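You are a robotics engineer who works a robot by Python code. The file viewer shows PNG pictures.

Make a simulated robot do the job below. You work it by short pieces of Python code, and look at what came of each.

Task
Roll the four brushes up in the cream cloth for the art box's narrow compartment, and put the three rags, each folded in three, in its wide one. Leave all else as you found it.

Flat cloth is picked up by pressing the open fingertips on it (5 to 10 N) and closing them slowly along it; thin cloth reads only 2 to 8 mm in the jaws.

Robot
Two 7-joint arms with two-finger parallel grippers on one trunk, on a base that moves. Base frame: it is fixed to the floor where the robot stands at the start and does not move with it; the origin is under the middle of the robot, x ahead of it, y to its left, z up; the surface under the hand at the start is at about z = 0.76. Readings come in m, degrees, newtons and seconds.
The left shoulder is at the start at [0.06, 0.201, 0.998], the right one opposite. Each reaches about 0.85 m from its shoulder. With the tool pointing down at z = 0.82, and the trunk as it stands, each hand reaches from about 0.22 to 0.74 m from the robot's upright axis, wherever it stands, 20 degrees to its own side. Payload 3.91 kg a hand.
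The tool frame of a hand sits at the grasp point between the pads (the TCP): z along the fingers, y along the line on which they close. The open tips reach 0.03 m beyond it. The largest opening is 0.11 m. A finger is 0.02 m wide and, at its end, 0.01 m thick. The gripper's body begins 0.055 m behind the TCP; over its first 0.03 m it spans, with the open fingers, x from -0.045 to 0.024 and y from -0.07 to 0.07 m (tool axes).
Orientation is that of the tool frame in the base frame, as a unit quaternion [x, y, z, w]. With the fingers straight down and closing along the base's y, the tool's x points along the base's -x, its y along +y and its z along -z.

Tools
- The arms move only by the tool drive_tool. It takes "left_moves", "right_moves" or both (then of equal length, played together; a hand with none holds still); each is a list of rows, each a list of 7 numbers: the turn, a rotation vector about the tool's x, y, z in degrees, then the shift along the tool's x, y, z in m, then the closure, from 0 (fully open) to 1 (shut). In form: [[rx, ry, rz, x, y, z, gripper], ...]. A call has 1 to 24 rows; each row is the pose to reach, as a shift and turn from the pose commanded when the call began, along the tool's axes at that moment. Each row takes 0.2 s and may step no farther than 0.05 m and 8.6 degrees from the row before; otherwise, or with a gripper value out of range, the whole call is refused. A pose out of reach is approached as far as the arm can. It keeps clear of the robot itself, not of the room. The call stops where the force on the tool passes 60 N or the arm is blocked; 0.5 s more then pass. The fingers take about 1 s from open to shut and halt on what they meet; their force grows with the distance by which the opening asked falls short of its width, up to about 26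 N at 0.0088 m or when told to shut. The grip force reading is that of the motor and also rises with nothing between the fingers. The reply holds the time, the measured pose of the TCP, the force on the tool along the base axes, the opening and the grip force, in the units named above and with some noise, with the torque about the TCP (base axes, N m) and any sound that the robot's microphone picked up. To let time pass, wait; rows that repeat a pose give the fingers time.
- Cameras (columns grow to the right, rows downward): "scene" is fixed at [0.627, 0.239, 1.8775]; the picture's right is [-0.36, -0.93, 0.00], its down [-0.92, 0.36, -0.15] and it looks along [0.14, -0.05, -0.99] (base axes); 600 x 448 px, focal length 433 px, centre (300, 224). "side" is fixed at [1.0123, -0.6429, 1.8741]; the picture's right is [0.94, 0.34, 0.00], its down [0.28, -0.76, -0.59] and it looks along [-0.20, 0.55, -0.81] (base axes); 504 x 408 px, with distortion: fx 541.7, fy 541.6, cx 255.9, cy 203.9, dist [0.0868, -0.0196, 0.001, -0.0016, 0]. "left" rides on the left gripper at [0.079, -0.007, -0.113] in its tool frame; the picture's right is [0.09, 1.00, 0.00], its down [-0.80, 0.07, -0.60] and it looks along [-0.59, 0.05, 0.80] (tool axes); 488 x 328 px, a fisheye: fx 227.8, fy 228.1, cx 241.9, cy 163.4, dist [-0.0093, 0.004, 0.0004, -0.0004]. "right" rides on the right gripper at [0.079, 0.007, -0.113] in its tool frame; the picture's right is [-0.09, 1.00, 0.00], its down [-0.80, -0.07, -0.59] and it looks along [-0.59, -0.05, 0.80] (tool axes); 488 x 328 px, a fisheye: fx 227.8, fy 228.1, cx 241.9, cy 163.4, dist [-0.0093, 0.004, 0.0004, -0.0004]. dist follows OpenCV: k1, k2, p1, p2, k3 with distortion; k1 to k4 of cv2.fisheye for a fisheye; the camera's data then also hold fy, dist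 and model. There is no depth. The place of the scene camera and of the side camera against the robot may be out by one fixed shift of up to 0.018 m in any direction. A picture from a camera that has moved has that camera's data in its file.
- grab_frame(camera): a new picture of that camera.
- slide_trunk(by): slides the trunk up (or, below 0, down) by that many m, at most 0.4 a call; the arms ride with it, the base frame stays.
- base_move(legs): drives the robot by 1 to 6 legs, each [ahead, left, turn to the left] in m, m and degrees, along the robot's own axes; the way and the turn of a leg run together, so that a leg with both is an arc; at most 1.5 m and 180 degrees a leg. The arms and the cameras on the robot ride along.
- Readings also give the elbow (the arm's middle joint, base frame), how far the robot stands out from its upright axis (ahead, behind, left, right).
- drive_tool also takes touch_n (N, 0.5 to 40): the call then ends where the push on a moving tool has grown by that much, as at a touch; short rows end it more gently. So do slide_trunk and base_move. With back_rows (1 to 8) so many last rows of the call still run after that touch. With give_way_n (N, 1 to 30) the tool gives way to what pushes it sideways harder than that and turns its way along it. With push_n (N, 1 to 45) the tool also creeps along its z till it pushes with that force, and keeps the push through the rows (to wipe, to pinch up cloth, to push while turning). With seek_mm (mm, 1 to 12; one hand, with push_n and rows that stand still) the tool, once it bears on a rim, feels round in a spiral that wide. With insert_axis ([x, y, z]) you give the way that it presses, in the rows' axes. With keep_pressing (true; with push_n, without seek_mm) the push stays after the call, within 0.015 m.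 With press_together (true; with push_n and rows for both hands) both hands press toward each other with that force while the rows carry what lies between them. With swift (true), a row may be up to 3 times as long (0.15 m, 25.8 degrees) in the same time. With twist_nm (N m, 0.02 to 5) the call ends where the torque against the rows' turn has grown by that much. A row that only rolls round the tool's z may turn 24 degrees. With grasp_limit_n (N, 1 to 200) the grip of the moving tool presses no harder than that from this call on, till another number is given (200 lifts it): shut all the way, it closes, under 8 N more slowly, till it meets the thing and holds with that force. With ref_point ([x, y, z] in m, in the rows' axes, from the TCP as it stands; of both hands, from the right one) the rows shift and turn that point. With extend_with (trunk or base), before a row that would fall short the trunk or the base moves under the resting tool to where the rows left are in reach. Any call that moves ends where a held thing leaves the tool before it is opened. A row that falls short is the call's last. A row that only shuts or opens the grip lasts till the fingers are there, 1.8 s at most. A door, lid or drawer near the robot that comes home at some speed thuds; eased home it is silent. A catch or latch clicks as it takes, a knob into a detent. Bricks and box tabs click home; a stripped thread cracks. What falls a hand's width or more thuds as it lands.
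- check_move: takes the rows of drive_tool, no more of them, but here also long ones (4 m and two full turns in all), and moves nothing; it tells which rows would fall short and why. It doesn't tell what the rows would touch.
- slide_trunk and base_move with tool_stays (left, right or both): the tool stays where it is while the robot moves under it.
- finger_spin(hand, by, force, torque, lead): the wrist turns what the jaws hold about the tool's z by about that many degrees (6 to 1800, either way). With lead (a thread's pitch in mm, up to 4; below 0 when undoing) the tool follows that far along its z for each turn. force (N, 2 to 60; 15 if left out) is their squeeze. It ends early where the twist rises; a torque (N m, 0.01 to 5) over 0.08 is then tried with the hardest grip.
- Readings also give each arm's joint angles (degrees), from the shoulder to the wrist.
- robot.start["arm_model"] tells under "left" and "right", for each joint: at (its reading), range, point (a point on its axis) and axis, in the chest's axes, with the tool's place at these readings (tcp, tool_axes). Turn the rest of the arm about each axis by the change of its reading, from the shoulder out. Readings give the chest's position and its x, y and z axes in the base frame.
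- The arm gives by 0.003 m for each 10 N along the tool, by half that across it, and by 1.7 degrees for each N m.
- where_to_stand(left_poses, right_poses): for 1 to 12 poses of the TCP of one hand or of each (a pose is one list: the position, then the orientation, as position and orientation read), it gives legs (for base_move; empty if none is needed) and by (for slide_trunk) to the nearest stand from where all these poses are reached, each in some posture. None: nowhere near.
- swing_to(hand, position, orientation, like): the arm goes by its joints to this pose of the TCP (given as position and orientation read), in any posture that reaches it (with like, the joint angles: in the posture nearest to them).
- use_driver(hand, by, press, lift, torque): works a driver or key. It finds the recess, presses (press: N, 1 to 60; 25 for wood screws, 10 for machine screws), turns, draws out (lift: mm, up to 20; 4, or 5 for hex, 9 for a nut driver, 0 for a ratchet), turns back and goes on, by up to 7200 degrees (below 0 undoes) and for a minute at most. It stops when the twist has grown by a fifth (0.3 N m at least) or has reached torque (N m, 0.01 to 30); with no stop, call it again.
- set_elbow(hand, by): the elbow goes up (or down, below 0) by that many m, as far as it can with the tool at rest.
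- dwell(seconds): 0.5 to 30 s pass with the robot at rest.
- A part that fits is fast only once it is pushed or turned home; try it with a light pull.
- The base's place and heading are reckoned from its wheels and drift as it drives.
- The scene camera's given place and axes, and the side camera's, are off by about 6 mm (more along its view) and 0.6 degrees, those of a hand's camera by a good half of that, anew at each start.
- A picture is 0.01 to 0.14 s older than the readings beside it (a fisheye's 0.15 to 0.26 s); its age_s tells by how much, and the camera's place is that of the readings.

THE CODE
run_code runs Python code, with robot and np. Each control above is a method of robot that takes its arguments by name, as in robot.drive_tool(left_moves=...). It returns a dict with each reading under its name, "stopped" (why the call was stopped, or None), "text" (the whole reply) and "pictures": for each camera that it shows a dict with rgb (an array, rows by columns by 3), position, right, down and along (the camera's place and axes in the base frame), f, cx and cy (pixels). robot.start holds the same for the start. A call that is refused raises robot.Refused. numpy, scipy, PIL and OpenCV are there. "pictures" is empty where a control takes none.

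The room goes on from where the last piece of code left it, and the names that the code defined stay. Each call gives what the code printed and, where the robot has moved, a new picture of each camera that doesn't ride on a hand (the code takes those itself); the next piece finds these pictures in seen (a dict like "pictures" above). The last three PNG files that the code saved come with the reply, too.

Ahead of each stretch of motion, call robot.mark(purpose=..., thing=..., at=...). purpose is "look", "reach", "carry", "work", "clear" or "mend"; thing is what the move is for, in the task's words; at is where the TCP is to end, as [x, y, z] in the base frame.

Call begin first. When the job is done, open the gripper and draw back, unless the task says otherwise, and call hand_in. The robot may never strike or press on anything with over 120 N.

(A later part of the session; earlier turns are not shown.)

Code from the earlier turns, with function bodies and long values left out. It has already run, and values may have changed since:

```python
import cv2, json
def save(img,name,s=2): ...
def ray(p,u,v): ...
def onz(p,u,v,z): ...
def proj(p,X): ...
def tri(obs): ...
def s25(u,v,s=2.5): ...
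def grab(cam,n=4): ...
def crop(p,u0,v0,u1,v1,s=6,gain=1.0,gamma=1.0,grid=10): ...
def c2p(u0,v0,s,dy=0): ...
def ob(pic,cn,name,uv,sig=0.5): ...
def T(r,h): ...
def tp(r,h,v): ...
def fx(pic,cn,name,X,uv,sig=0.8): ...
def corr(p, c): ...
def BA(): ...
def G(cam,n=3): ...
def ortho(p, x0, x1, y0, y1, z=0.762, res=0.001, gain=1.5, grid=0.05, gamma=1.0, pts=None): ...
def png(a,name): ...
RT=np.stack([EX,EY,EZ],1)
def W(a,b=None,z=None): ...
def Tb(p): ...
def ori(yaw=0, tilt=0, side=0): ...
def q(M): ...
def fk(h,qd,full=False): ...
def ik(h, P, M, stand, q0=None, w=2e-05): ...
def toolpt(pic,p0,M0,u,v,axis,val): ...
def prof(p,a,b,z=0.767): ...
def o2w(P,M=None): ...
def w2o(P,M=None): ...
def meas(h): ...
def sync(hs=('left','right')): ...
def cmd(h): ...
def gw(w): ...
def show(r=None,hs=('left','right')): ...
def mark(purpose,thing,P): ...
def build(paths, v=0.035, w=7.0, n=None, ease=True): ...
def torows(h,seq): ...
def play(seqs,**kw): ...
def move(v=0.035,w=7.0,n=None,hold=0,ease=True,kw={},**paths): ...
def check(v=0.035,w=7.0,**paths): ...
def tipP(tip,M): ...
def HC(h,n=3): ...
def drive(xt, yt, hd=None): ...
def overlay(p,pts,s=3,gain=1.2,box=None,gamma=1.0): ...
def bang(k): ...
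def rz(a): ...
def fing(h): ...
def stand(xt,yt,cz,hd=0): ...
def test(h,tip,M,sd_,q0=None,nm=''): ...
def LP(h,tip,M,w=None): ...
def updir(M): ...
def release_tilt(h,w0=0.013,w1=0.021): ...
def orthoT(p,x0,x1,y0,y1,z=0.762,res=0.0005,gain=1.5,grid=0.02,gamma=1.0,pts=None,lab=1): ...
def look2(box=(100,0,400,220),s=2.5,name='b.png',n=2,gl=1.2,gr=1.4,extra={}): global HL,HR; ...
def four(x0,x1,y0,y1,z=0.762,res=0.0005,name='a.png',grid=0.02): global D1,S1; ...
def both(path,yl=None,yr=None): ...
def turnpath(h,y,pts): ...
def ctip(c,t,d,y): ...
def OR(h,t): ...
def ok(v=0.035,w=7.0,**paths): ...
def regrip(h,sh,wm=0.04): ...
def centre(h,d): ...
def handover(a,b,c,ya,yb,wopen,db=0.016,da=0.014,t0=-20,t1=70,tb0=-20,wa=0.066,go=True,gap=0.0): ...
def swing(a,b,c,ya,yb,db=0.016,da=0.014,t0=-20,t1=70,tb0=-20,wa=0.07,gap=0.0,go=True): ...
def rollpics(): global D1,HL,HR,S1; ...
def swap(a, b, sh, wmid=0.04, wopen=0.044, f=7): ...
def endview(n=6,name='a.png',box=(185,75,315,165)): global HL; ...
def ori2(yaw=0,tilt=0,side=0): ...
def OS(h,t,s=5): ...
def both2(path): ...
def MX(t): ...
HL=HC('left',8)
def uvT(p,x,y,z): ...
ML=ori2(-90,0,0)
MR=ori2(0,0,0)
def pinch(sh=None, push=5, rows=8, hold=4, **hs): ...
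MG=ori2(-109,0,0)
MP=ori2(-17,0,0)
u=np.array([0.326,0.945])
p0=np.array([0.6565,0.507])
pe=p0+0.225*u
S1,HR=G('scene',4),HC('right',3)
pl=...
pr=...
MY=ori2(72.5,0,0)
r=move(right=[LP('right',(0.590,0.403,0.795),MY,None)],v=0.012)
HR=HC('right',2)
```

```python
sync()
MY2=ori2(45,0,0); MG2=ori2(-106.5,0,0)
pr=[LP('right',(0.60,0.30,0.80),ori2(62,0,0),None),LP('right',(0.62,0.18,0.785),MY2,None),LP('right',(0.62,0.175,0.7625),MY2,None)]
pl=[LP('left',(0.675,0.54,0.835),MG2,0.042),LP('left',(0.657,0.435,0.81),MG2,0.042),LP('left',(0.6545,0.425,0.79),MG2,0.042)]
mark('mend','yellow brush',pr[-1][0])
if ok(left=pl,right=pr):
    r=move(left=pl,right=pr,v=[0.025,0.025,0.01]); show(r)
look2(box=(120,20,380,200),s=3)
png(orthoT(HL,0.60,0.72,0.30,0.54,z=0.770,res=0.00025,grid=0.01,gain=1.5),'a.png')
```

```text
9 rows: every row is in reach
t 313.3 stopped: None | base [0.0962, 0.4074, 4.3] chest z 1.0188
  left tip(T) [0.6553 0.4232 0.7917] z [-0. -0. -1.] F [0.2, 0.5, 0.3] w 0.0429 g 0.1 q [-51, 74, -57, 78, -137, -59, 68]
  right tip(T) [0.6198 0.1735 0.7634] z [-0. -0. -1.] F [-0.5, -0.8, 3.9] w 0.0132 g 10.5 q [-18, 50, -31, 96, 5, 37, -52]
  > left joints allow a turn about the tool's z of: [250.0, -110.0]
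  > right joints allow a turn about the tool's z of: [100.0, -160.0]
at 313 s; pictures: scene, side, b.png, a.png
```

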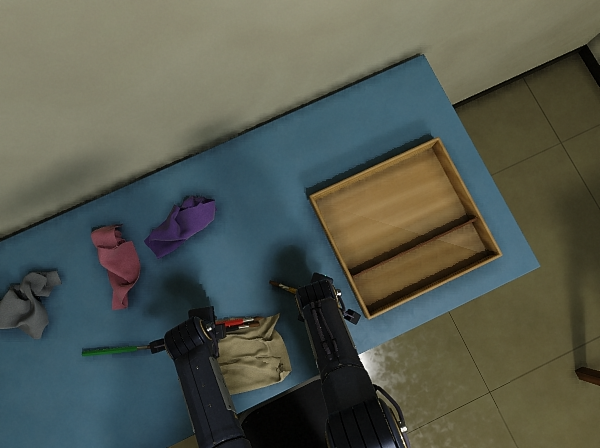

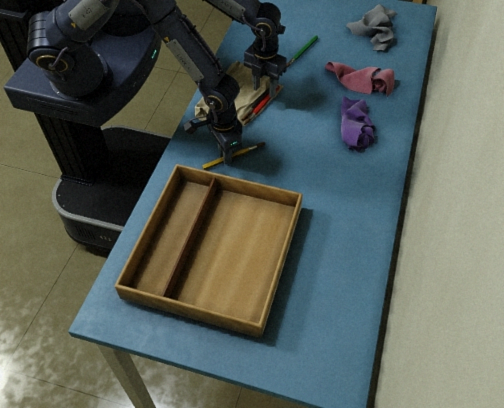

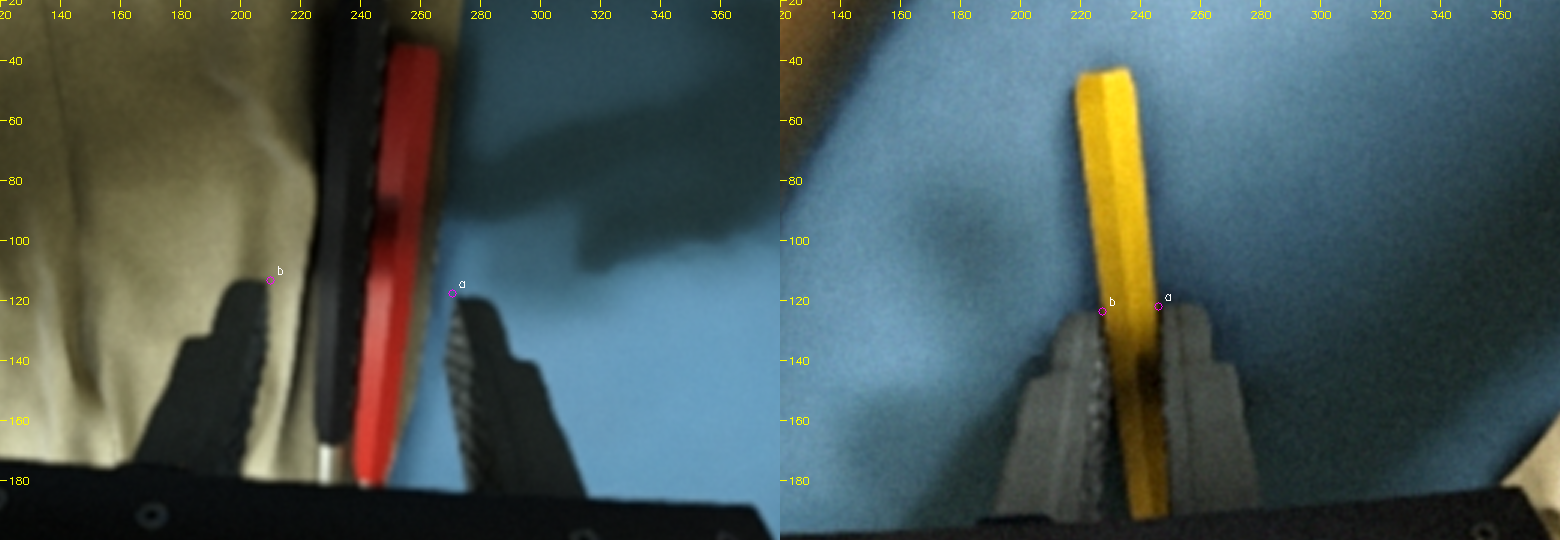

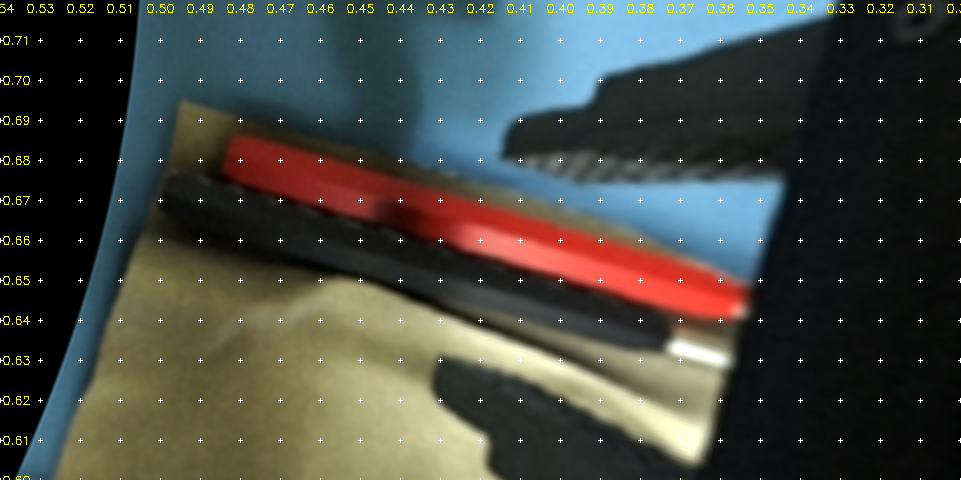

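```python
sync()
pl=[LP('left',(0.652,0.402,0.779),MG2,0.034),LP('left',(0.652,0.402,0.7655),MG2,0.034)]
pr=[LP('right',(0.62,0.175,0.7645),MY2,0.028),LP('right',(0.62,0.175,0.79),MY2,0.03)]
mark('mend','red and black brushes',pl[-1][0])
r=move(left=pl,right=pr,v=0.008,n=7); show(r)
r=move(left=[(None,None,0.018)],n=2,hold=0,kw=dict(grasp_limit_n=12)); show(r,('left',))
r=move(left=[LP('left',(0.652,0.404,0.785),MG2,None)],v=0.008); show(r,('left',))
HL=HC('left',2); png(overlay(HL,fing('left'),box=(100,0,400,220),s=3,gain=1.3),'b.png')
D1=G('side',3); png(crop(D1,190,40,300,150,s=7,gain=1.6,grid=0),'a.png')
```

```text
t 315.8 stopped: None | base [0.0962, 0.4074, 4.3] chest z 1.0187
  left tip(T) [0.6521 0.4022 0.7653] z [ 0. -0. -1.] F [0.5, 0.4, 0.4] w 0.034 g 0.1 q [-51, 78, -55, 77, -135, -56, 70]
  right tip(T) [0.6198 0.1758 0.7883] z [ 0.    0.01 -1.  ] F [-0.3, 0.1, 0.6] w 0.0292 g 0.0 q [-19, 47, -32, 96, 5, 40, -52]
  > left joints allow a turn about the tool's z of: [250.0, -110.0]
  > right joints allow a turn about the tool's z of: [100.0, -160.0]
t 317.4 stopped: None | base [0.0962, 0.4074, 4.3] chest z 1.0187
  left tip(T) [0.6517 0.4021 0.7655] z [ 0.01 -0.   -1.  ] F [0.3, -0.1, 0.6] w 0.0257 g 11.9 q [-52, 78, -55, 78, -135, -56, 70]
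  > left joints allow a turn about the tool's z of: [250.0, -110.0]
t 318.5 stopped: None | base [0.0962, 0.4074, 4.3] chest z 1.0187
  left tip(T) [0.6518 0.4046 0.7845] z [ 0.01 -0.   -1.  ] F [-0.1, 0.5, 0.2] w 0.0254 g 11.6 q [-52, 76, -56, 78, -136, -58, 70]
  > left joints allow a turn about the tool's z of: [250.0, -110.0]
at 319 s; pictures: scene, side, b.png, a.png
```

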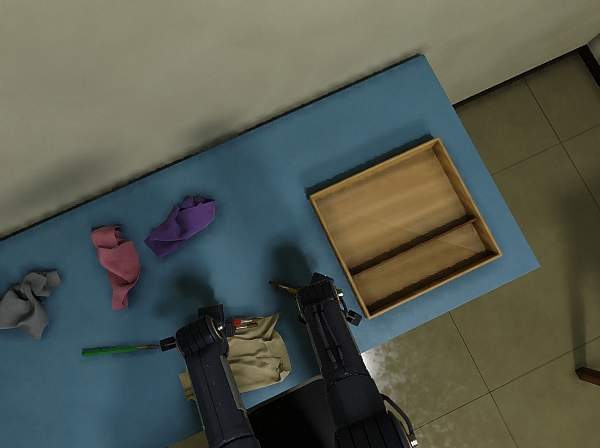

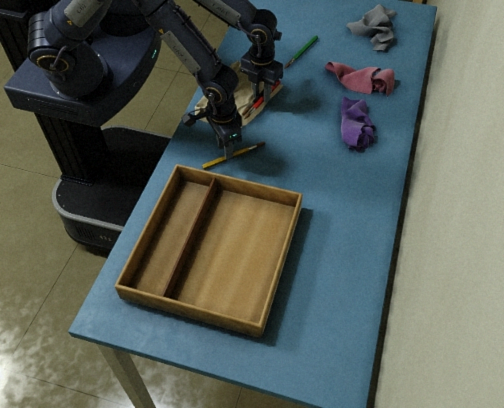

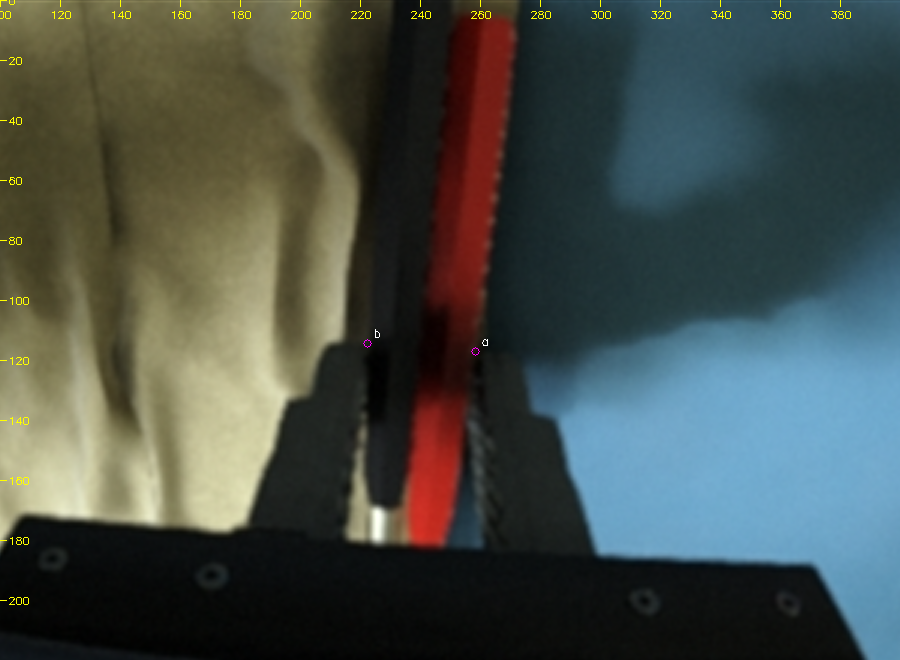

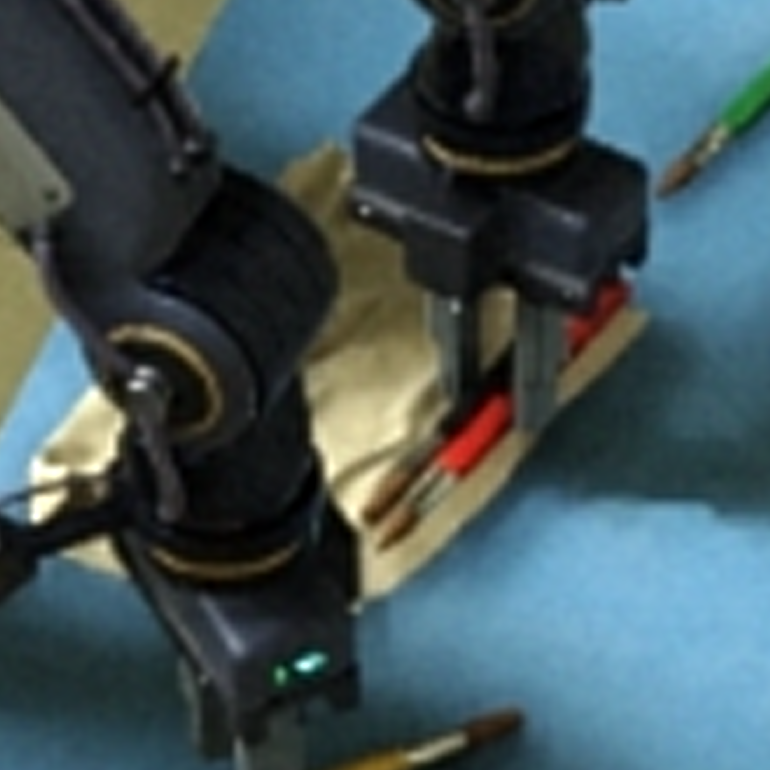

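```python
sync()
pl=[LP('left',(0.645,0.52,0.79),ori2(-99,0,0),None),LP('left',(0.625,0.68,0.78),ML,None),LP('left',(0.625,0.70,0.7635),ML,None)]
pr=[LP('right',(0.62,0.19,0.81),ori2(35,0,0),0.03),LP('right',(0.62,0.23,0.83),ori2(12,0,0),0.03),LP('right',(0.62,0.25,0.83),MR,0.03)]
mark('mend','red and black brushes',pl[-1][0])
if ok(left=pl,right=pr):
    r=move(left=pl,right=pr,v=[0.025,0.025,0.01]); show(r)
    r=move(left=[LP('left',(0.625,0.70,0.7645),ML,0.042)],n=3,ease=False)
look2(box=(90,0,420,200),s=2.4)
four(0.46,0.72,0.24,0.58,z=0.763,res=0.00045)
```

```text
11 rows: every row is in reach
t 322.9 stopped: None | base [0.0962, 0.4074, 4.3] chest z 1.0181
  left tip(T) [0.6263 0.7006 0.7654] z [-0.  0. -1.] F [0.1, 0.3, 4.4] w 0.0248 g 10.1 q [-25, 63, -62, 92, -135, -49, 45]
  right tip(T) [0.6201 0.25   0.8297] z [-0.   -0.01 -1.  ] F [0.0, 0.0, 0.4] w 0.0292 g 0.2 q [-38, 50, -45, 95, 17, 48, -7]
  > left joints allow a turn about the tool's z of: [230.0, -140.0]
  > right joints allow a turn about the tool's z of: [210.0, -210.0]
at 325 s; pictures: scene, side, b.png, a.png
```

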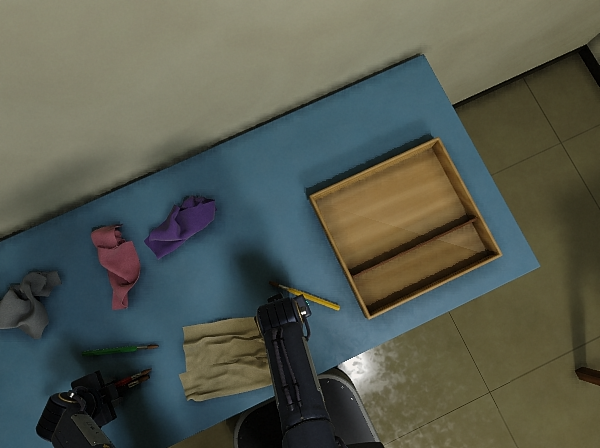

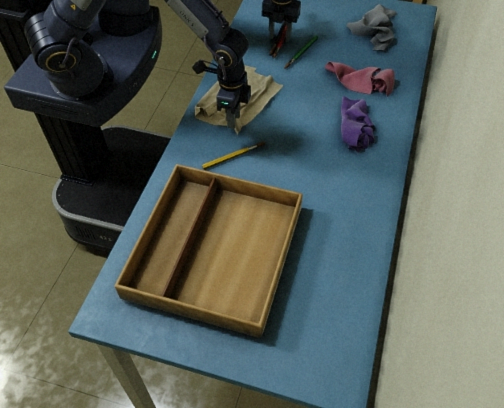

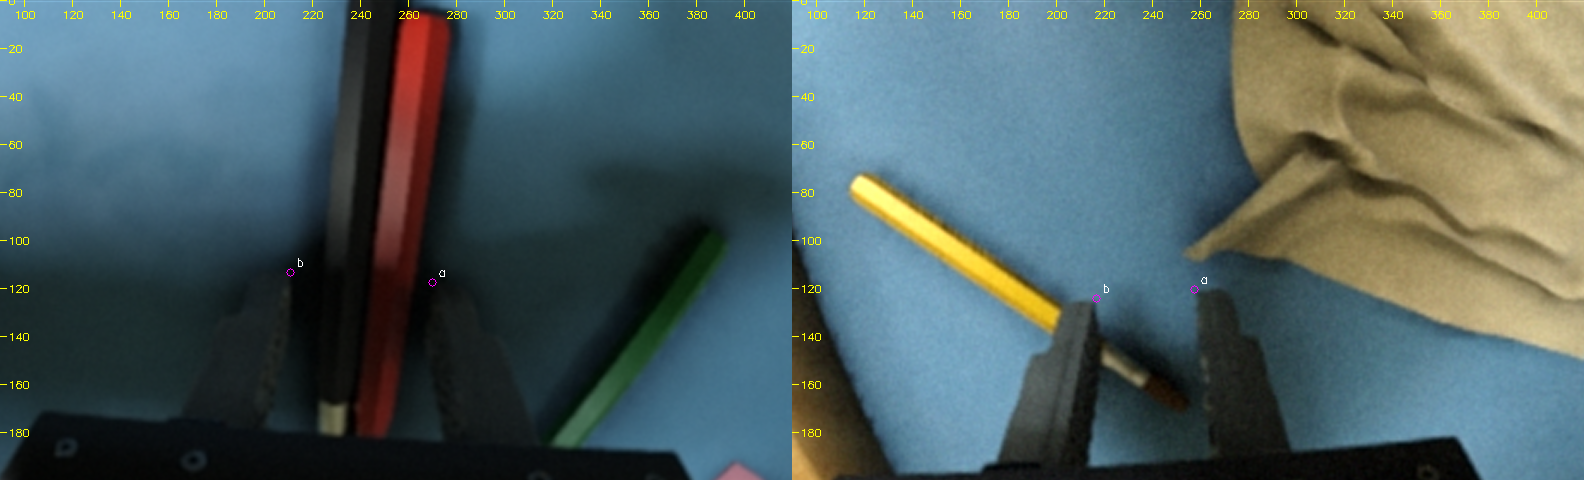

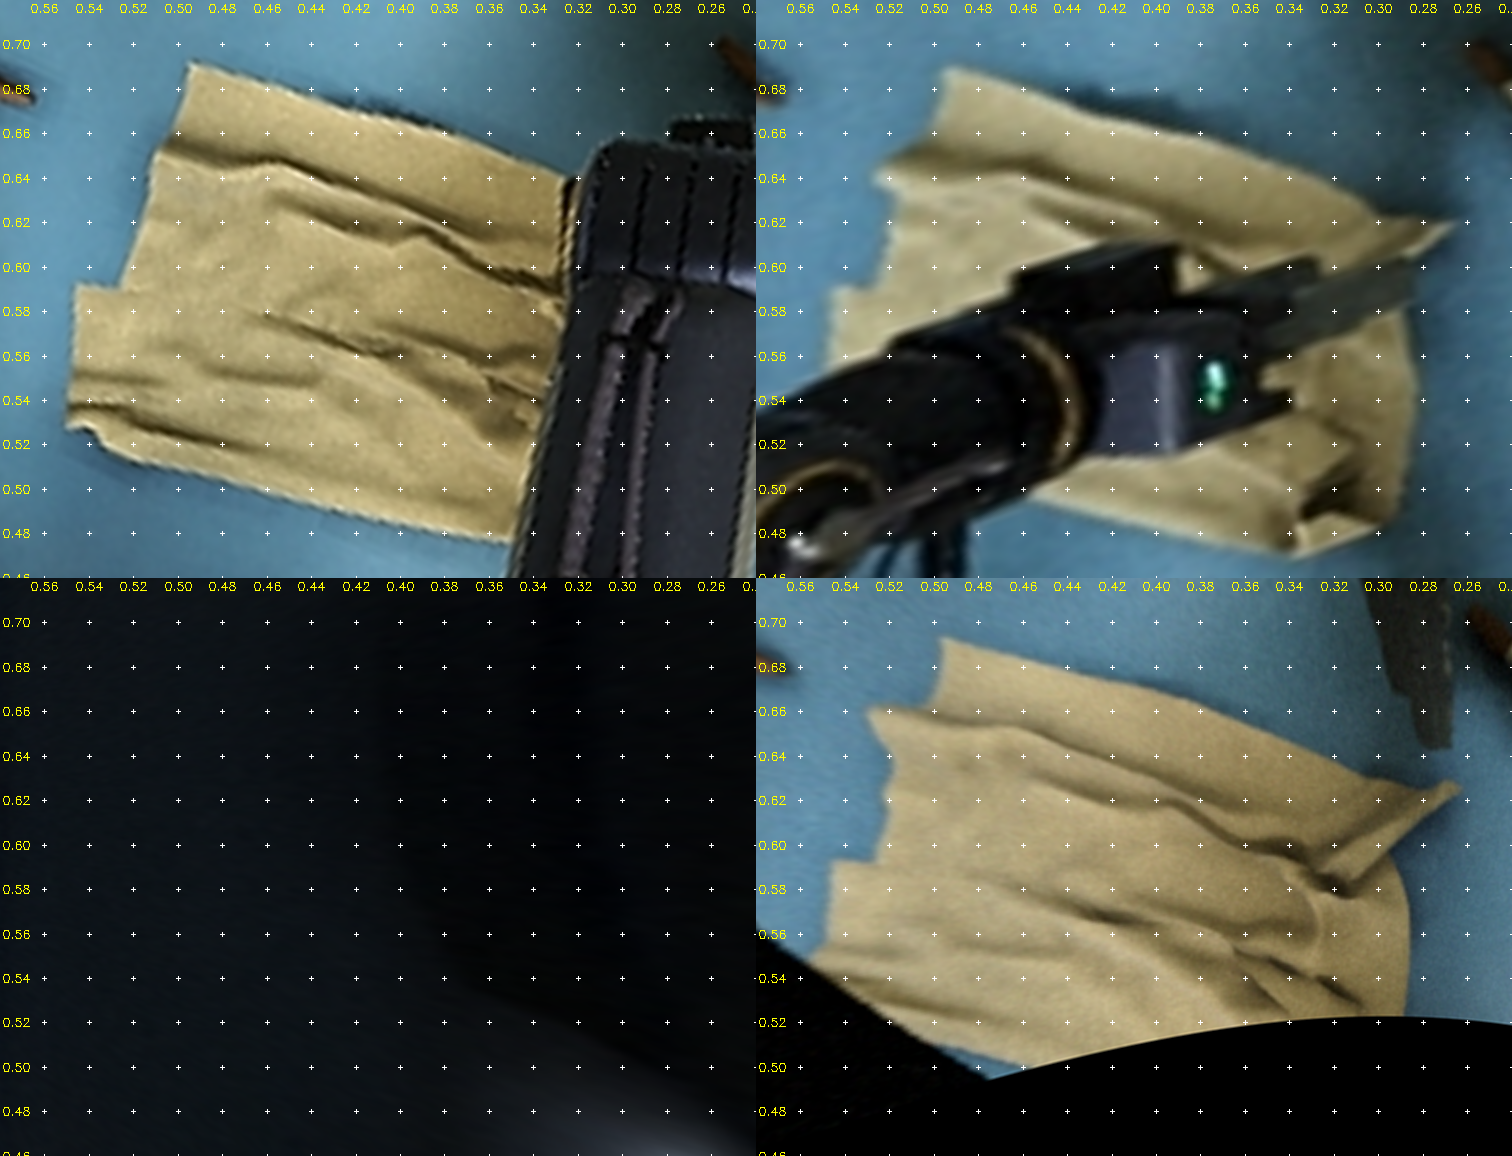

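```python
sync()
pl=[LP('left',(0.626,0.80,0.766),ML,0.042),LP('left',(0.627,0.822,0.7655),ML,0.04),LP('left',(0.627,0.824,0.765),ML,0.008)]
pr=[LP('right',(0.618,0.265,0.815),ori2(50,0,0),0.028),LP('right',(0.617,0.272,0.80),ori2(70,0,0),0.028),LP('right',(0.616,0.274,0.785),ori2(90,0,0),0.028)]
if ok(left=pl,right=pr,w=8):
    r=move(left=pl,right=pr,v=0.02,w=8,hold=1)
    r=move(left=[LP('left',(0.627,0.7905,0.765),ML,0.008)],v=0.007); show(r,('left',))
    HL=HC('left',2)
    pl=[LP('left',(0.627,0.795,0.80),ML,0.012),LP('left',(0.66,0.62,0.83),ori2(-100,0,0),0.026),LP('left',(0.682,0.49,0.80),MG2,0.026),LP('left',(0.682,0.4855,0.783),MG2,0.026)]
    mark('mend','cream cloth',pl[-1][0])
    r=move(left=pl,v=[0.02,0.035,0.035,0.012]); show(r)
look2(box=(130,30,360,200),s=3.2)
S1=G('scene',3); png(np.hstack([orthoT(S1,0.56,0.76,0.54,0.82,z=0.767,res=0.0005,gain=1.8),orthoT(HL,0.62,0.72,0.42,0.54,z=0.762,res=0.00025,grid=0.01),orthoT(HR,0.56,0.66,0.23,0.35,z=0.762,res=0.00025,grid=0.01)]),'a.png')
```

```text
13 rows: every row is in reach
t 329.6 stopped: None | base [0.0962, 0.4074, 4.3] chest z 1.018
  left tip(T) [0.6273 0.7902 0.7654] z [ 0. -0. -1.] F [-0.1, 0.5, 0.3] w 0.0078 g 0.0 q [-13, 62, -63, 85, -136, -52, 38]
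  > left joints allow a turn about the tool's z of: [220.0, -140.0]
t 332.7 stopped: None | base [0.0962, 0.4074, 4.3] chest z 1.018
  left tip(T) [0.6806 0.4841 0.7826] z [-0.    0.01 -1.  ] F [0.1, 0.5, 0.0] w 0.0267 g 0.1 q [-44, 74, -58, 77, -137, -58, 61]
  right tip(T) [0.6163 0.2739 0.7849] z [-0.  0. -1.] F [0.1, 0.2, 0.4] w 0.0292 g 0.1 q [-23, 49, -20, 96, -7, 40, -75]
  > left joints allow a turn about the tool's z of: [240.0, -120.0]
at 333 s; pictures: scene, side, b.png, a.png
```

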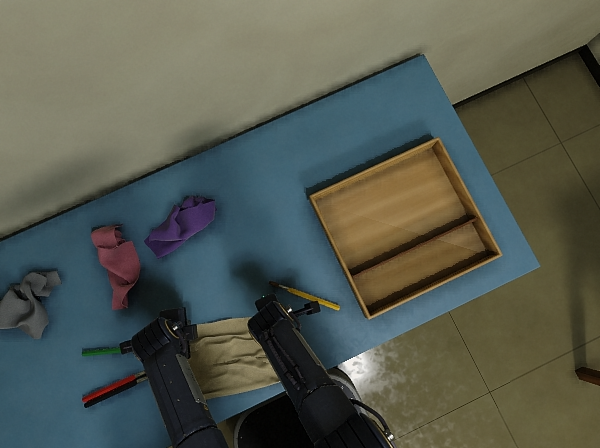

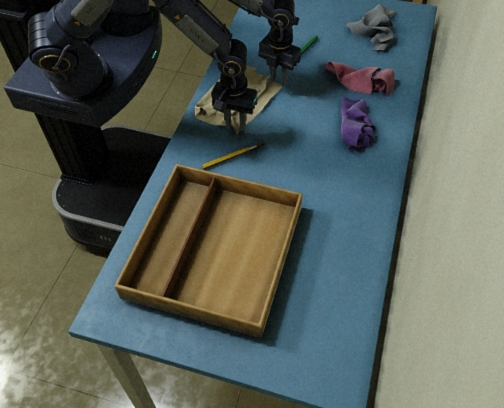

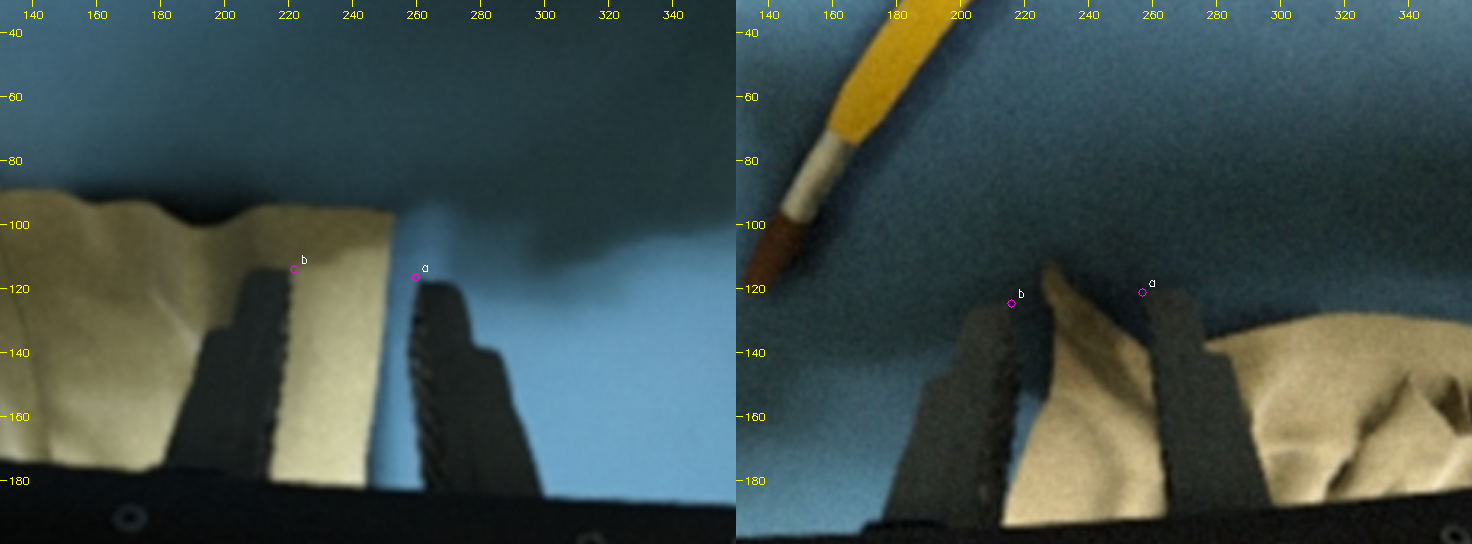

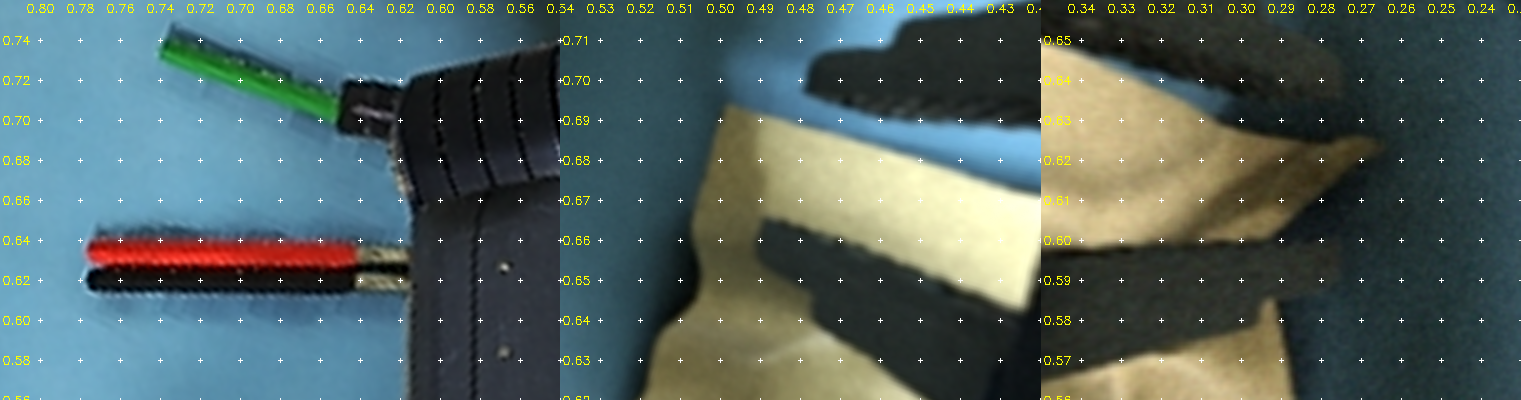

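```python
MR=ori2(90,0,0)
r=move(left=[LP('left',(0.684,0.4885,0.772),MG2,0.026)],right=[LP('right',(0.617,0.277,0.772),MR,0.028)],n=2,kw=dict(grasp_limit_n=200))
r=pinch(left=(0.684,0.4885,0.7612),right=(0.617,0.277,0.7612),rows=6,hold=2)
sync()
pl=[LP('left',(0.675,0.497,0.80),ori2(-101,0,0),None),LP('left',(0.60,0.520,0.95),ori2(-90,10,0),None),LP('left',(0.54,0.526,1.075),ori2(-90,25,0),None)]
pr=[LP('right',(0.622,0.281,0.80),MR,None),LP('right',(0.595,0.292,0.95),ori2(90,10,0),None),LP('right',(0.54,0.294,1.075),ori2(90,25,0),None)]
print(ok(left=pl,right=pr))
```

```text
down {'left': ([0.6845, 0.4888, 0.7614], [0.1, 0.8, 0.6]), 'right': ([0.6167, 0.2766, 0.7609], [-0.1, 0.1, 0.5])} None
t 343.6 stopped: None | base [0.0962, 0.4074, 4.3] chest z 1.018
  left tip(T) [0.6846 0.4882 0.7612] z [ 0.  0. -1.] F [-0.2, 0.4, 5.2] w 0.0016 g 25.7 q [-42, 76, -57, 76, -136, -57, 60]
  right tip(T) [0.6173 0.2767 0.7601] z [ 0.  0. -1.] F [0.0, 0.0, 3.4] w 0.0022 g 25.8 q [-22, 53, -20, 95, -7, 37, -74]
  > left joints allow a turn about the tool's z of: [240.0, -120.0]
  > right joints allow a turn about the tool's z of: [110.0, -130.0]
12 rows: every row is in reach
True
at 344 s; pictures: scene, side
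```

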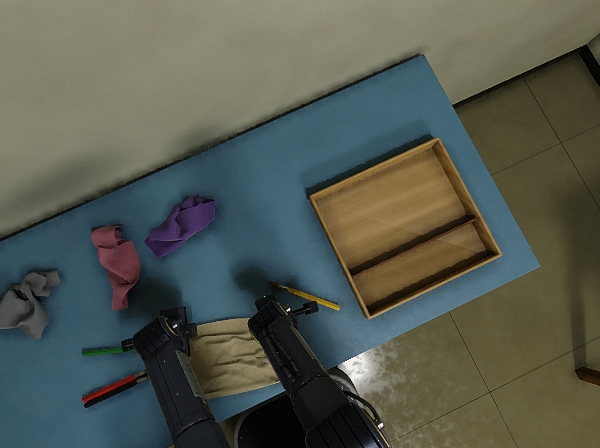

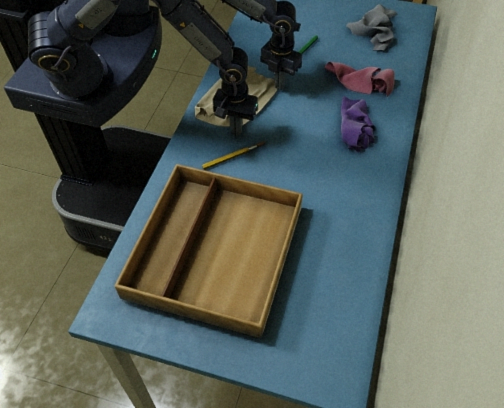

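```python
r=move(left=pl[:2],right=pr[:2],v=[0.015,0.028]); show(r)
if abs(r['left_ft_force'][1])<2.5 and not r['stopped']:
    r=move(left=pl[2:],right=pr[2:],v=0.028); show(r)
look2(box=(60,0,440,220),s=2)
D1=G('side',4); png(crop(D1,150,0,330,160,s=6,gain=1.6,grid=0),'a.png')
```

```text
t 346.1 stopped: None | base [0.0963, 0.4074, 4.3] chest z 1.0182
  left tip(T) [0.5992 0.52   0.9479] z [ 0.17 -0.   -0.98] F [0.0, -0.7, 0.4] w 0.0016 g 25.6 q [-69, 54, -80, 100, -141, -59, 71]
  right tip(T) [0.5945 0.2926 0.949 ] z [ 0.17 -0.   -0.99] F [0.0, 1.5, -0.1] w 0.0022 g 26.1 q [-40, 27, -25, 101, -14, 52, -65]
  > left joints allow a turn about the tool's z of: [260.0, -120.0]
  > right joints allow a turn about the tool's z of: [170.0, -120.0]
t 348.7 stopped: None | base [0.0963, 0.4074, 4.3] chest z 1.0175
  left tip(T) [0.5376 0.5248 1.073 ] z [ 0.42 -0.   -0.91] F [0.3, -3.1, 0.4] w 0.0016 g 25.4 q [-91, 67, -119, 109, -126, -76, 56]
  right tip(T) [0.5391 0.2944 1.0742] z [ 0.42  0.   -0.91] F [-0.1, 3.7, 0.0] w 0.0022 g 26.1 q [-58, 4, -24, 108, -32, 61, -46]
  > left joints allow a turn about the tool's z of: [0.0, -130.0]
  > right joints allow a turn about the tool's z of: [220.0, -120.0]
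at 349 s; pictures: scene, side, b.png, a.png
```

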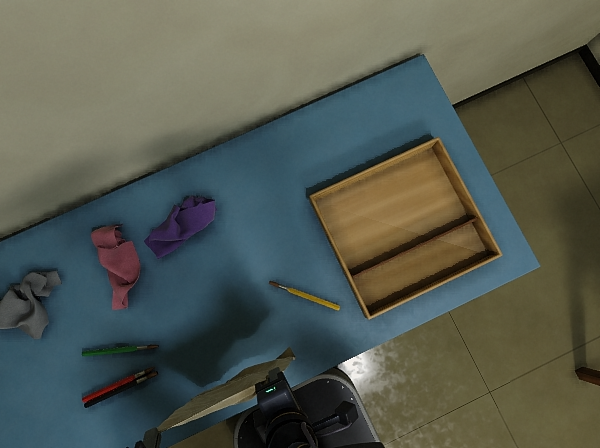

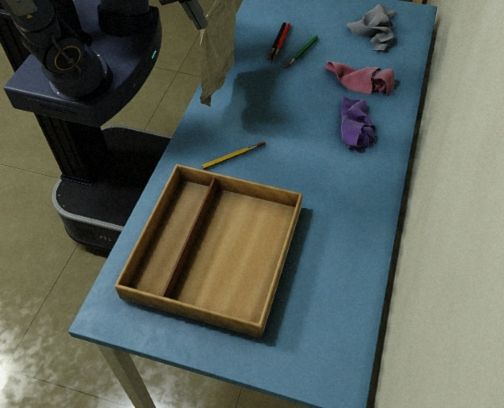

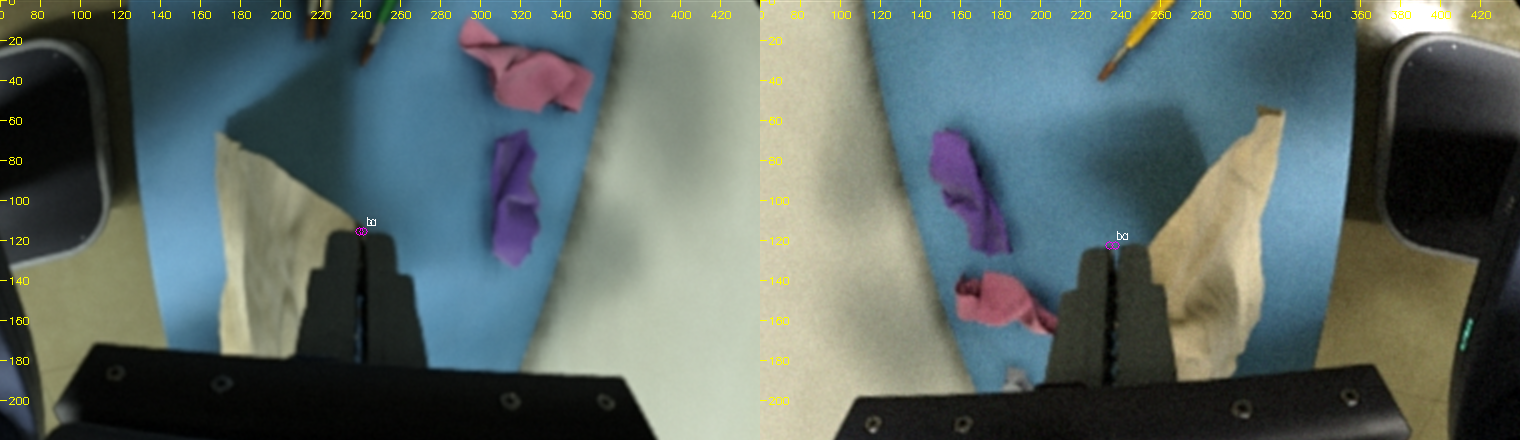

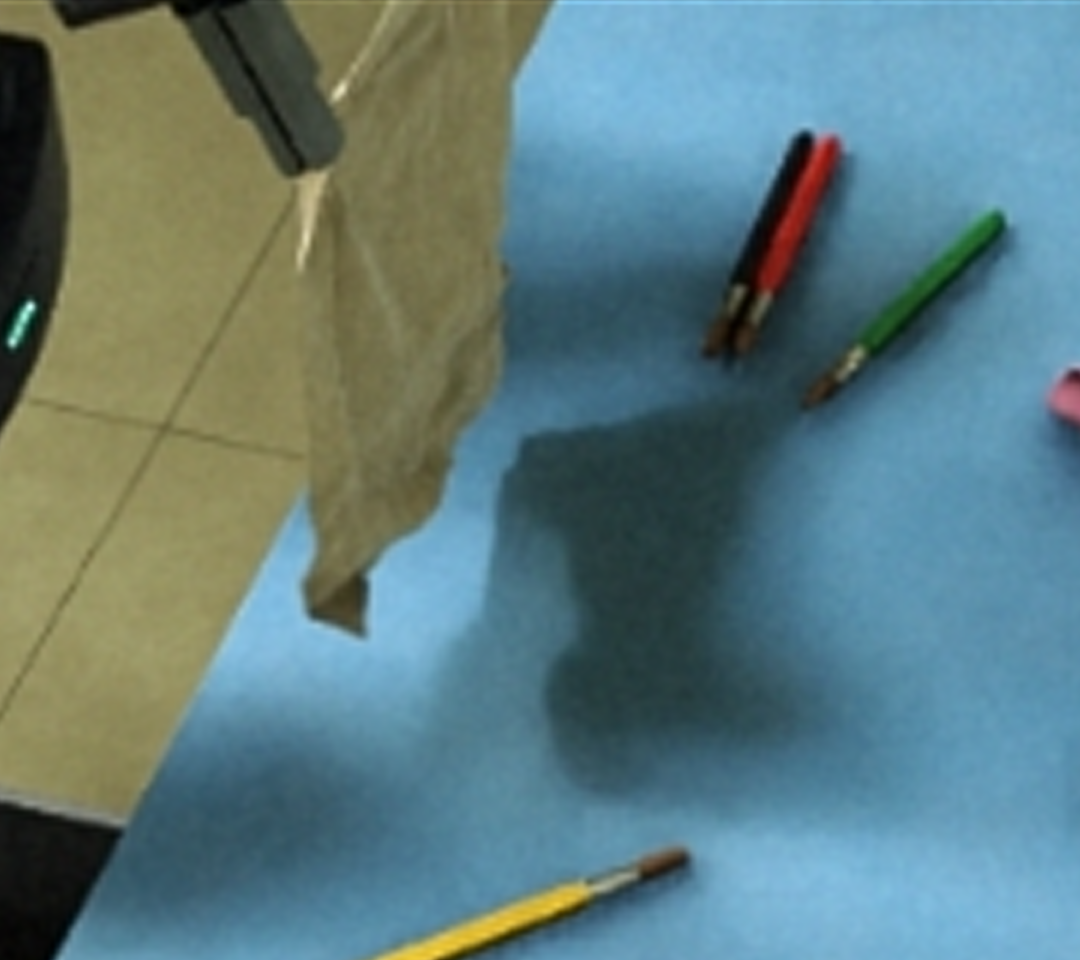

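```python
for nm,obs in dict(rb=[(HR,309,53),(D1,210.8,105.8)],rb2=[(HR,321,55),(D1,201,102)]).items():
    X,e=tri(obs); print(nm,Tb(X).round(4),e)
for z in (0.78,0.80): print(Tb(onz(HL,168,66,z)).round(4))
```

```text
rb [0.5353 0.2793 0.8298] [0.0081, 0.0081]
rb2 [0.512  0.2769 0.8412] [0.0051, 0.0051]
[0.5289 0.5099 0.78  ]
[0.5262 0.5142 0.8   ]
at 349 s; pictures: none, as the robot has not moved
```

```python
def orthoV(p,x,y0,y1,z0,z1,res=0.0007,gain=1.5,grid=0.04):
    ys=np.arange(y1,y0,-res); zs=np.arange(z1,z0,-res); Y,Z=np.meshgrid(ys,zs)
    P=(RT@np.stack([np.full(Y.size,x),Y.ravel(),Z.ravel()])).T
    P=P+(W(0,0,0))
    uv=np.asarray(proj(p,P)); uv=uv.reshape(-1,uv.shape[-1])
    im=cv2.remap(np.clip(np.asarray(p['rgb'],np.float32)*gain,0,255),uv[:,0].reshape(Y.shape).astype(np.float32),uv[:,1].reshape(Y.shape).astype(np.float32),cv2.INTER_CUBIC)
    im=np.clip(im,0,255).astype(np.uint8).copy()
    for y in np.arange(np.ceil(y0/grid)*grid,y1,grid):
        cv2.putText(im,'%.2f'%y,(int((y1-y)/res)-14,12),0,0.35,(255,255,0),1)
        for z in np.arange(np.ceil(z0/grid)*grid,z1,grid): cv2.drawMarker(im,(int((y1-y)/res),int((z1-z)/res)),(255,255,255),cv2.MARKER_CROSS,5,1)
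    for z in np.arange(np.ceil(z0/grid)*grid,z1,grid): cv2.putText(im,'%.2f'%z,(2,int((z1-z)/res)+4),0,0.35,(255,255,0),1)
    return im
S1=G('scene',4)
png(np.hstack([orthoV(D1,0.535,0.22,0.60,0.72,1.10),orthoV(S1,0.535,0.22,0.60,0.72,1.10,gain=2)]),'a.png')
png(np.hstack([crop(HL,150,40,270,190,s=6,gain=1.4,grid=0),crop(HR,230,40,350,190,s=6,gain=1.2,grid=0)]),'b.png')
png(crop(S1,130,320,320,448,s=6,gain=2.2,grid=0),'c.png')
```

```text
at 350 s; pictures: a.png, b.png, c.png
```

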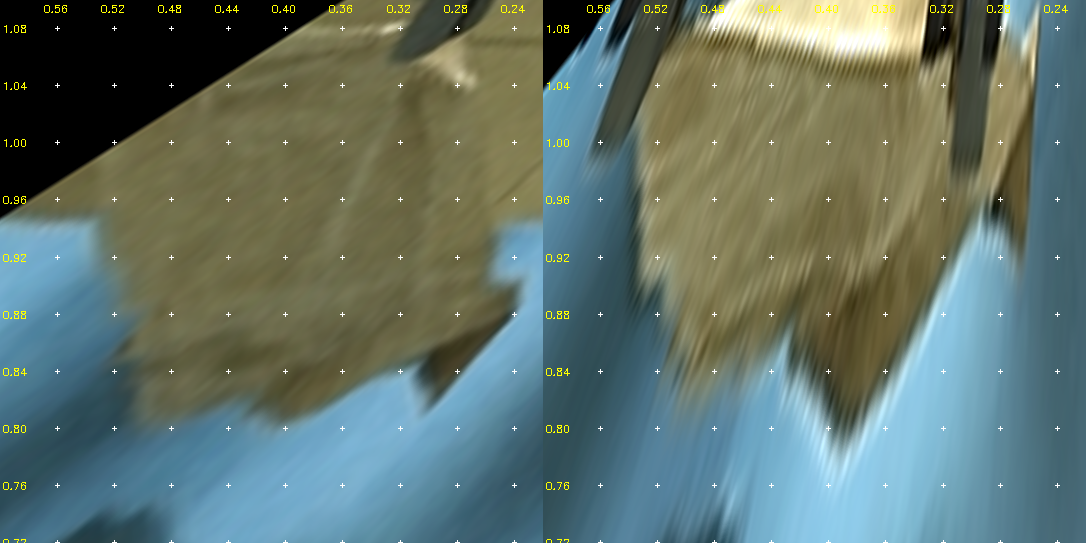

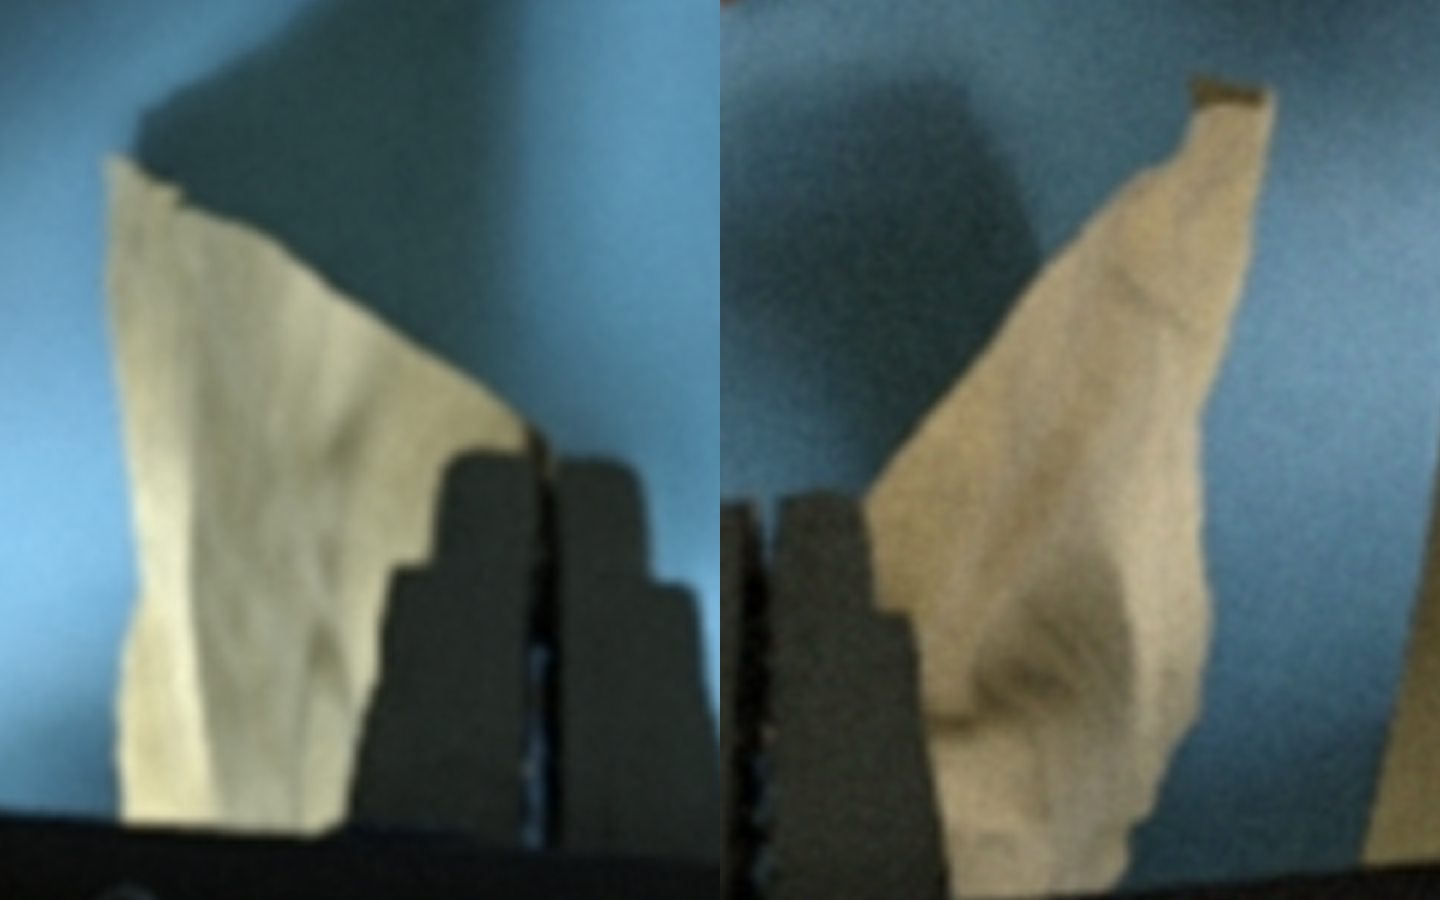

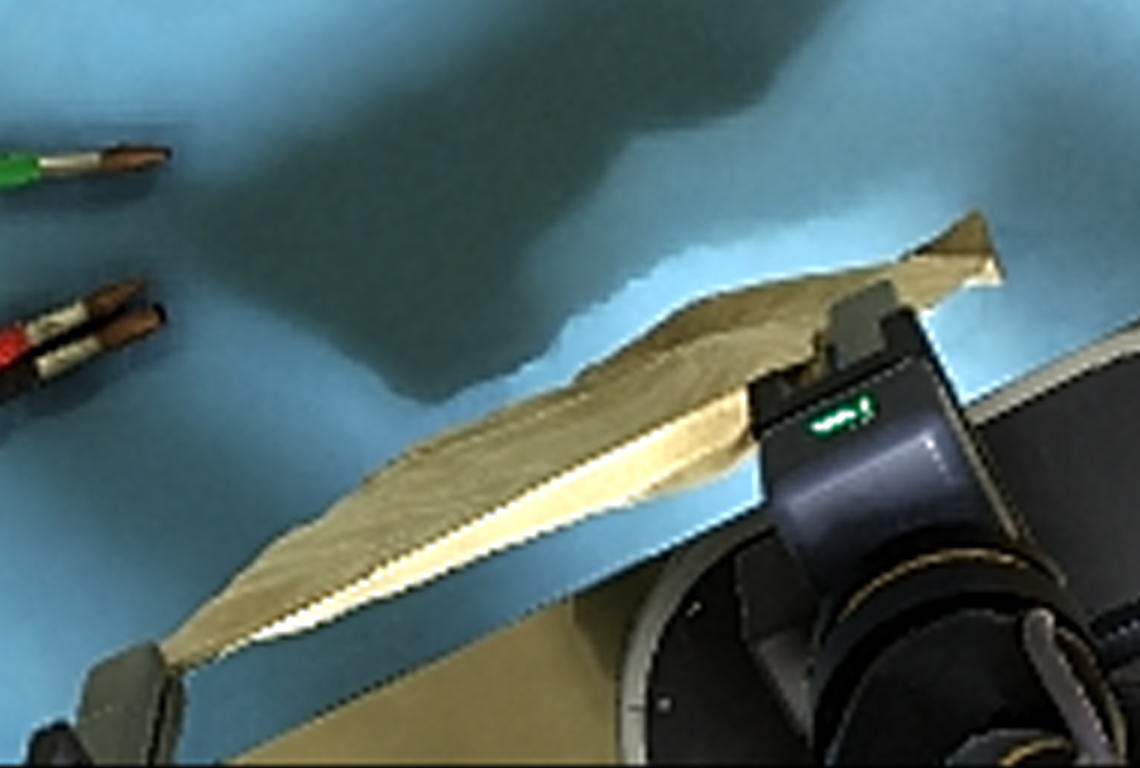

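```python
sync()
prof=[(0.505,1.052,25),(0.535,1.0,22),(0.665,0.885,12),(0.765,0.795,3),(0.795,0.768,0)]
pl=[LP('left',(x,0.523,z),ori2(-90,t,0),None) for x,z,t in prof]
pr=[LP('right',(x,0.297,z),ori2(90,t,0),None) for x,z,t in prof]
mark('mend','cream cloth',pl[-1][0])
if ok(left=pl,right=pr):
    r=move(left=pl,right=pr,v=[0.018,0.018,0.024,0.022,0.012]); show(r)
look2(box=(60,0,440,220),s=2)
four(0.46,0.84,0.24,0.58,z=0.762,res=0.00065)
```

```text
15 rows: every row is in reach
t 355.2 stopped: None | base [0.0962, 0.4074, 4.3] chest z 1.0172
  left tip(T) [0.7968 0.5259 0.7676] z [ 0. -0. -1.] F [0.1, -2.1, 0.5] w 0.0016 g 26.1 q [-24, 92, -86, 37, -111, -81, 79]
  right tip(T) [0.7948 0.2962 0.7672] z [ 0. -0. -1.] F [0.1, 2.4, 0.3] w 0.0022 g 26.4 q [-12, 76, -13, 38, -8, 69, -78]
  > left joints allow a turn about the tool's z of: [260.0, -90.0]
  > right joints allow a turn about the tool's z of: [260.0, -100.0]
at 355 s; pictures: scene, side, b.png, a.png
```

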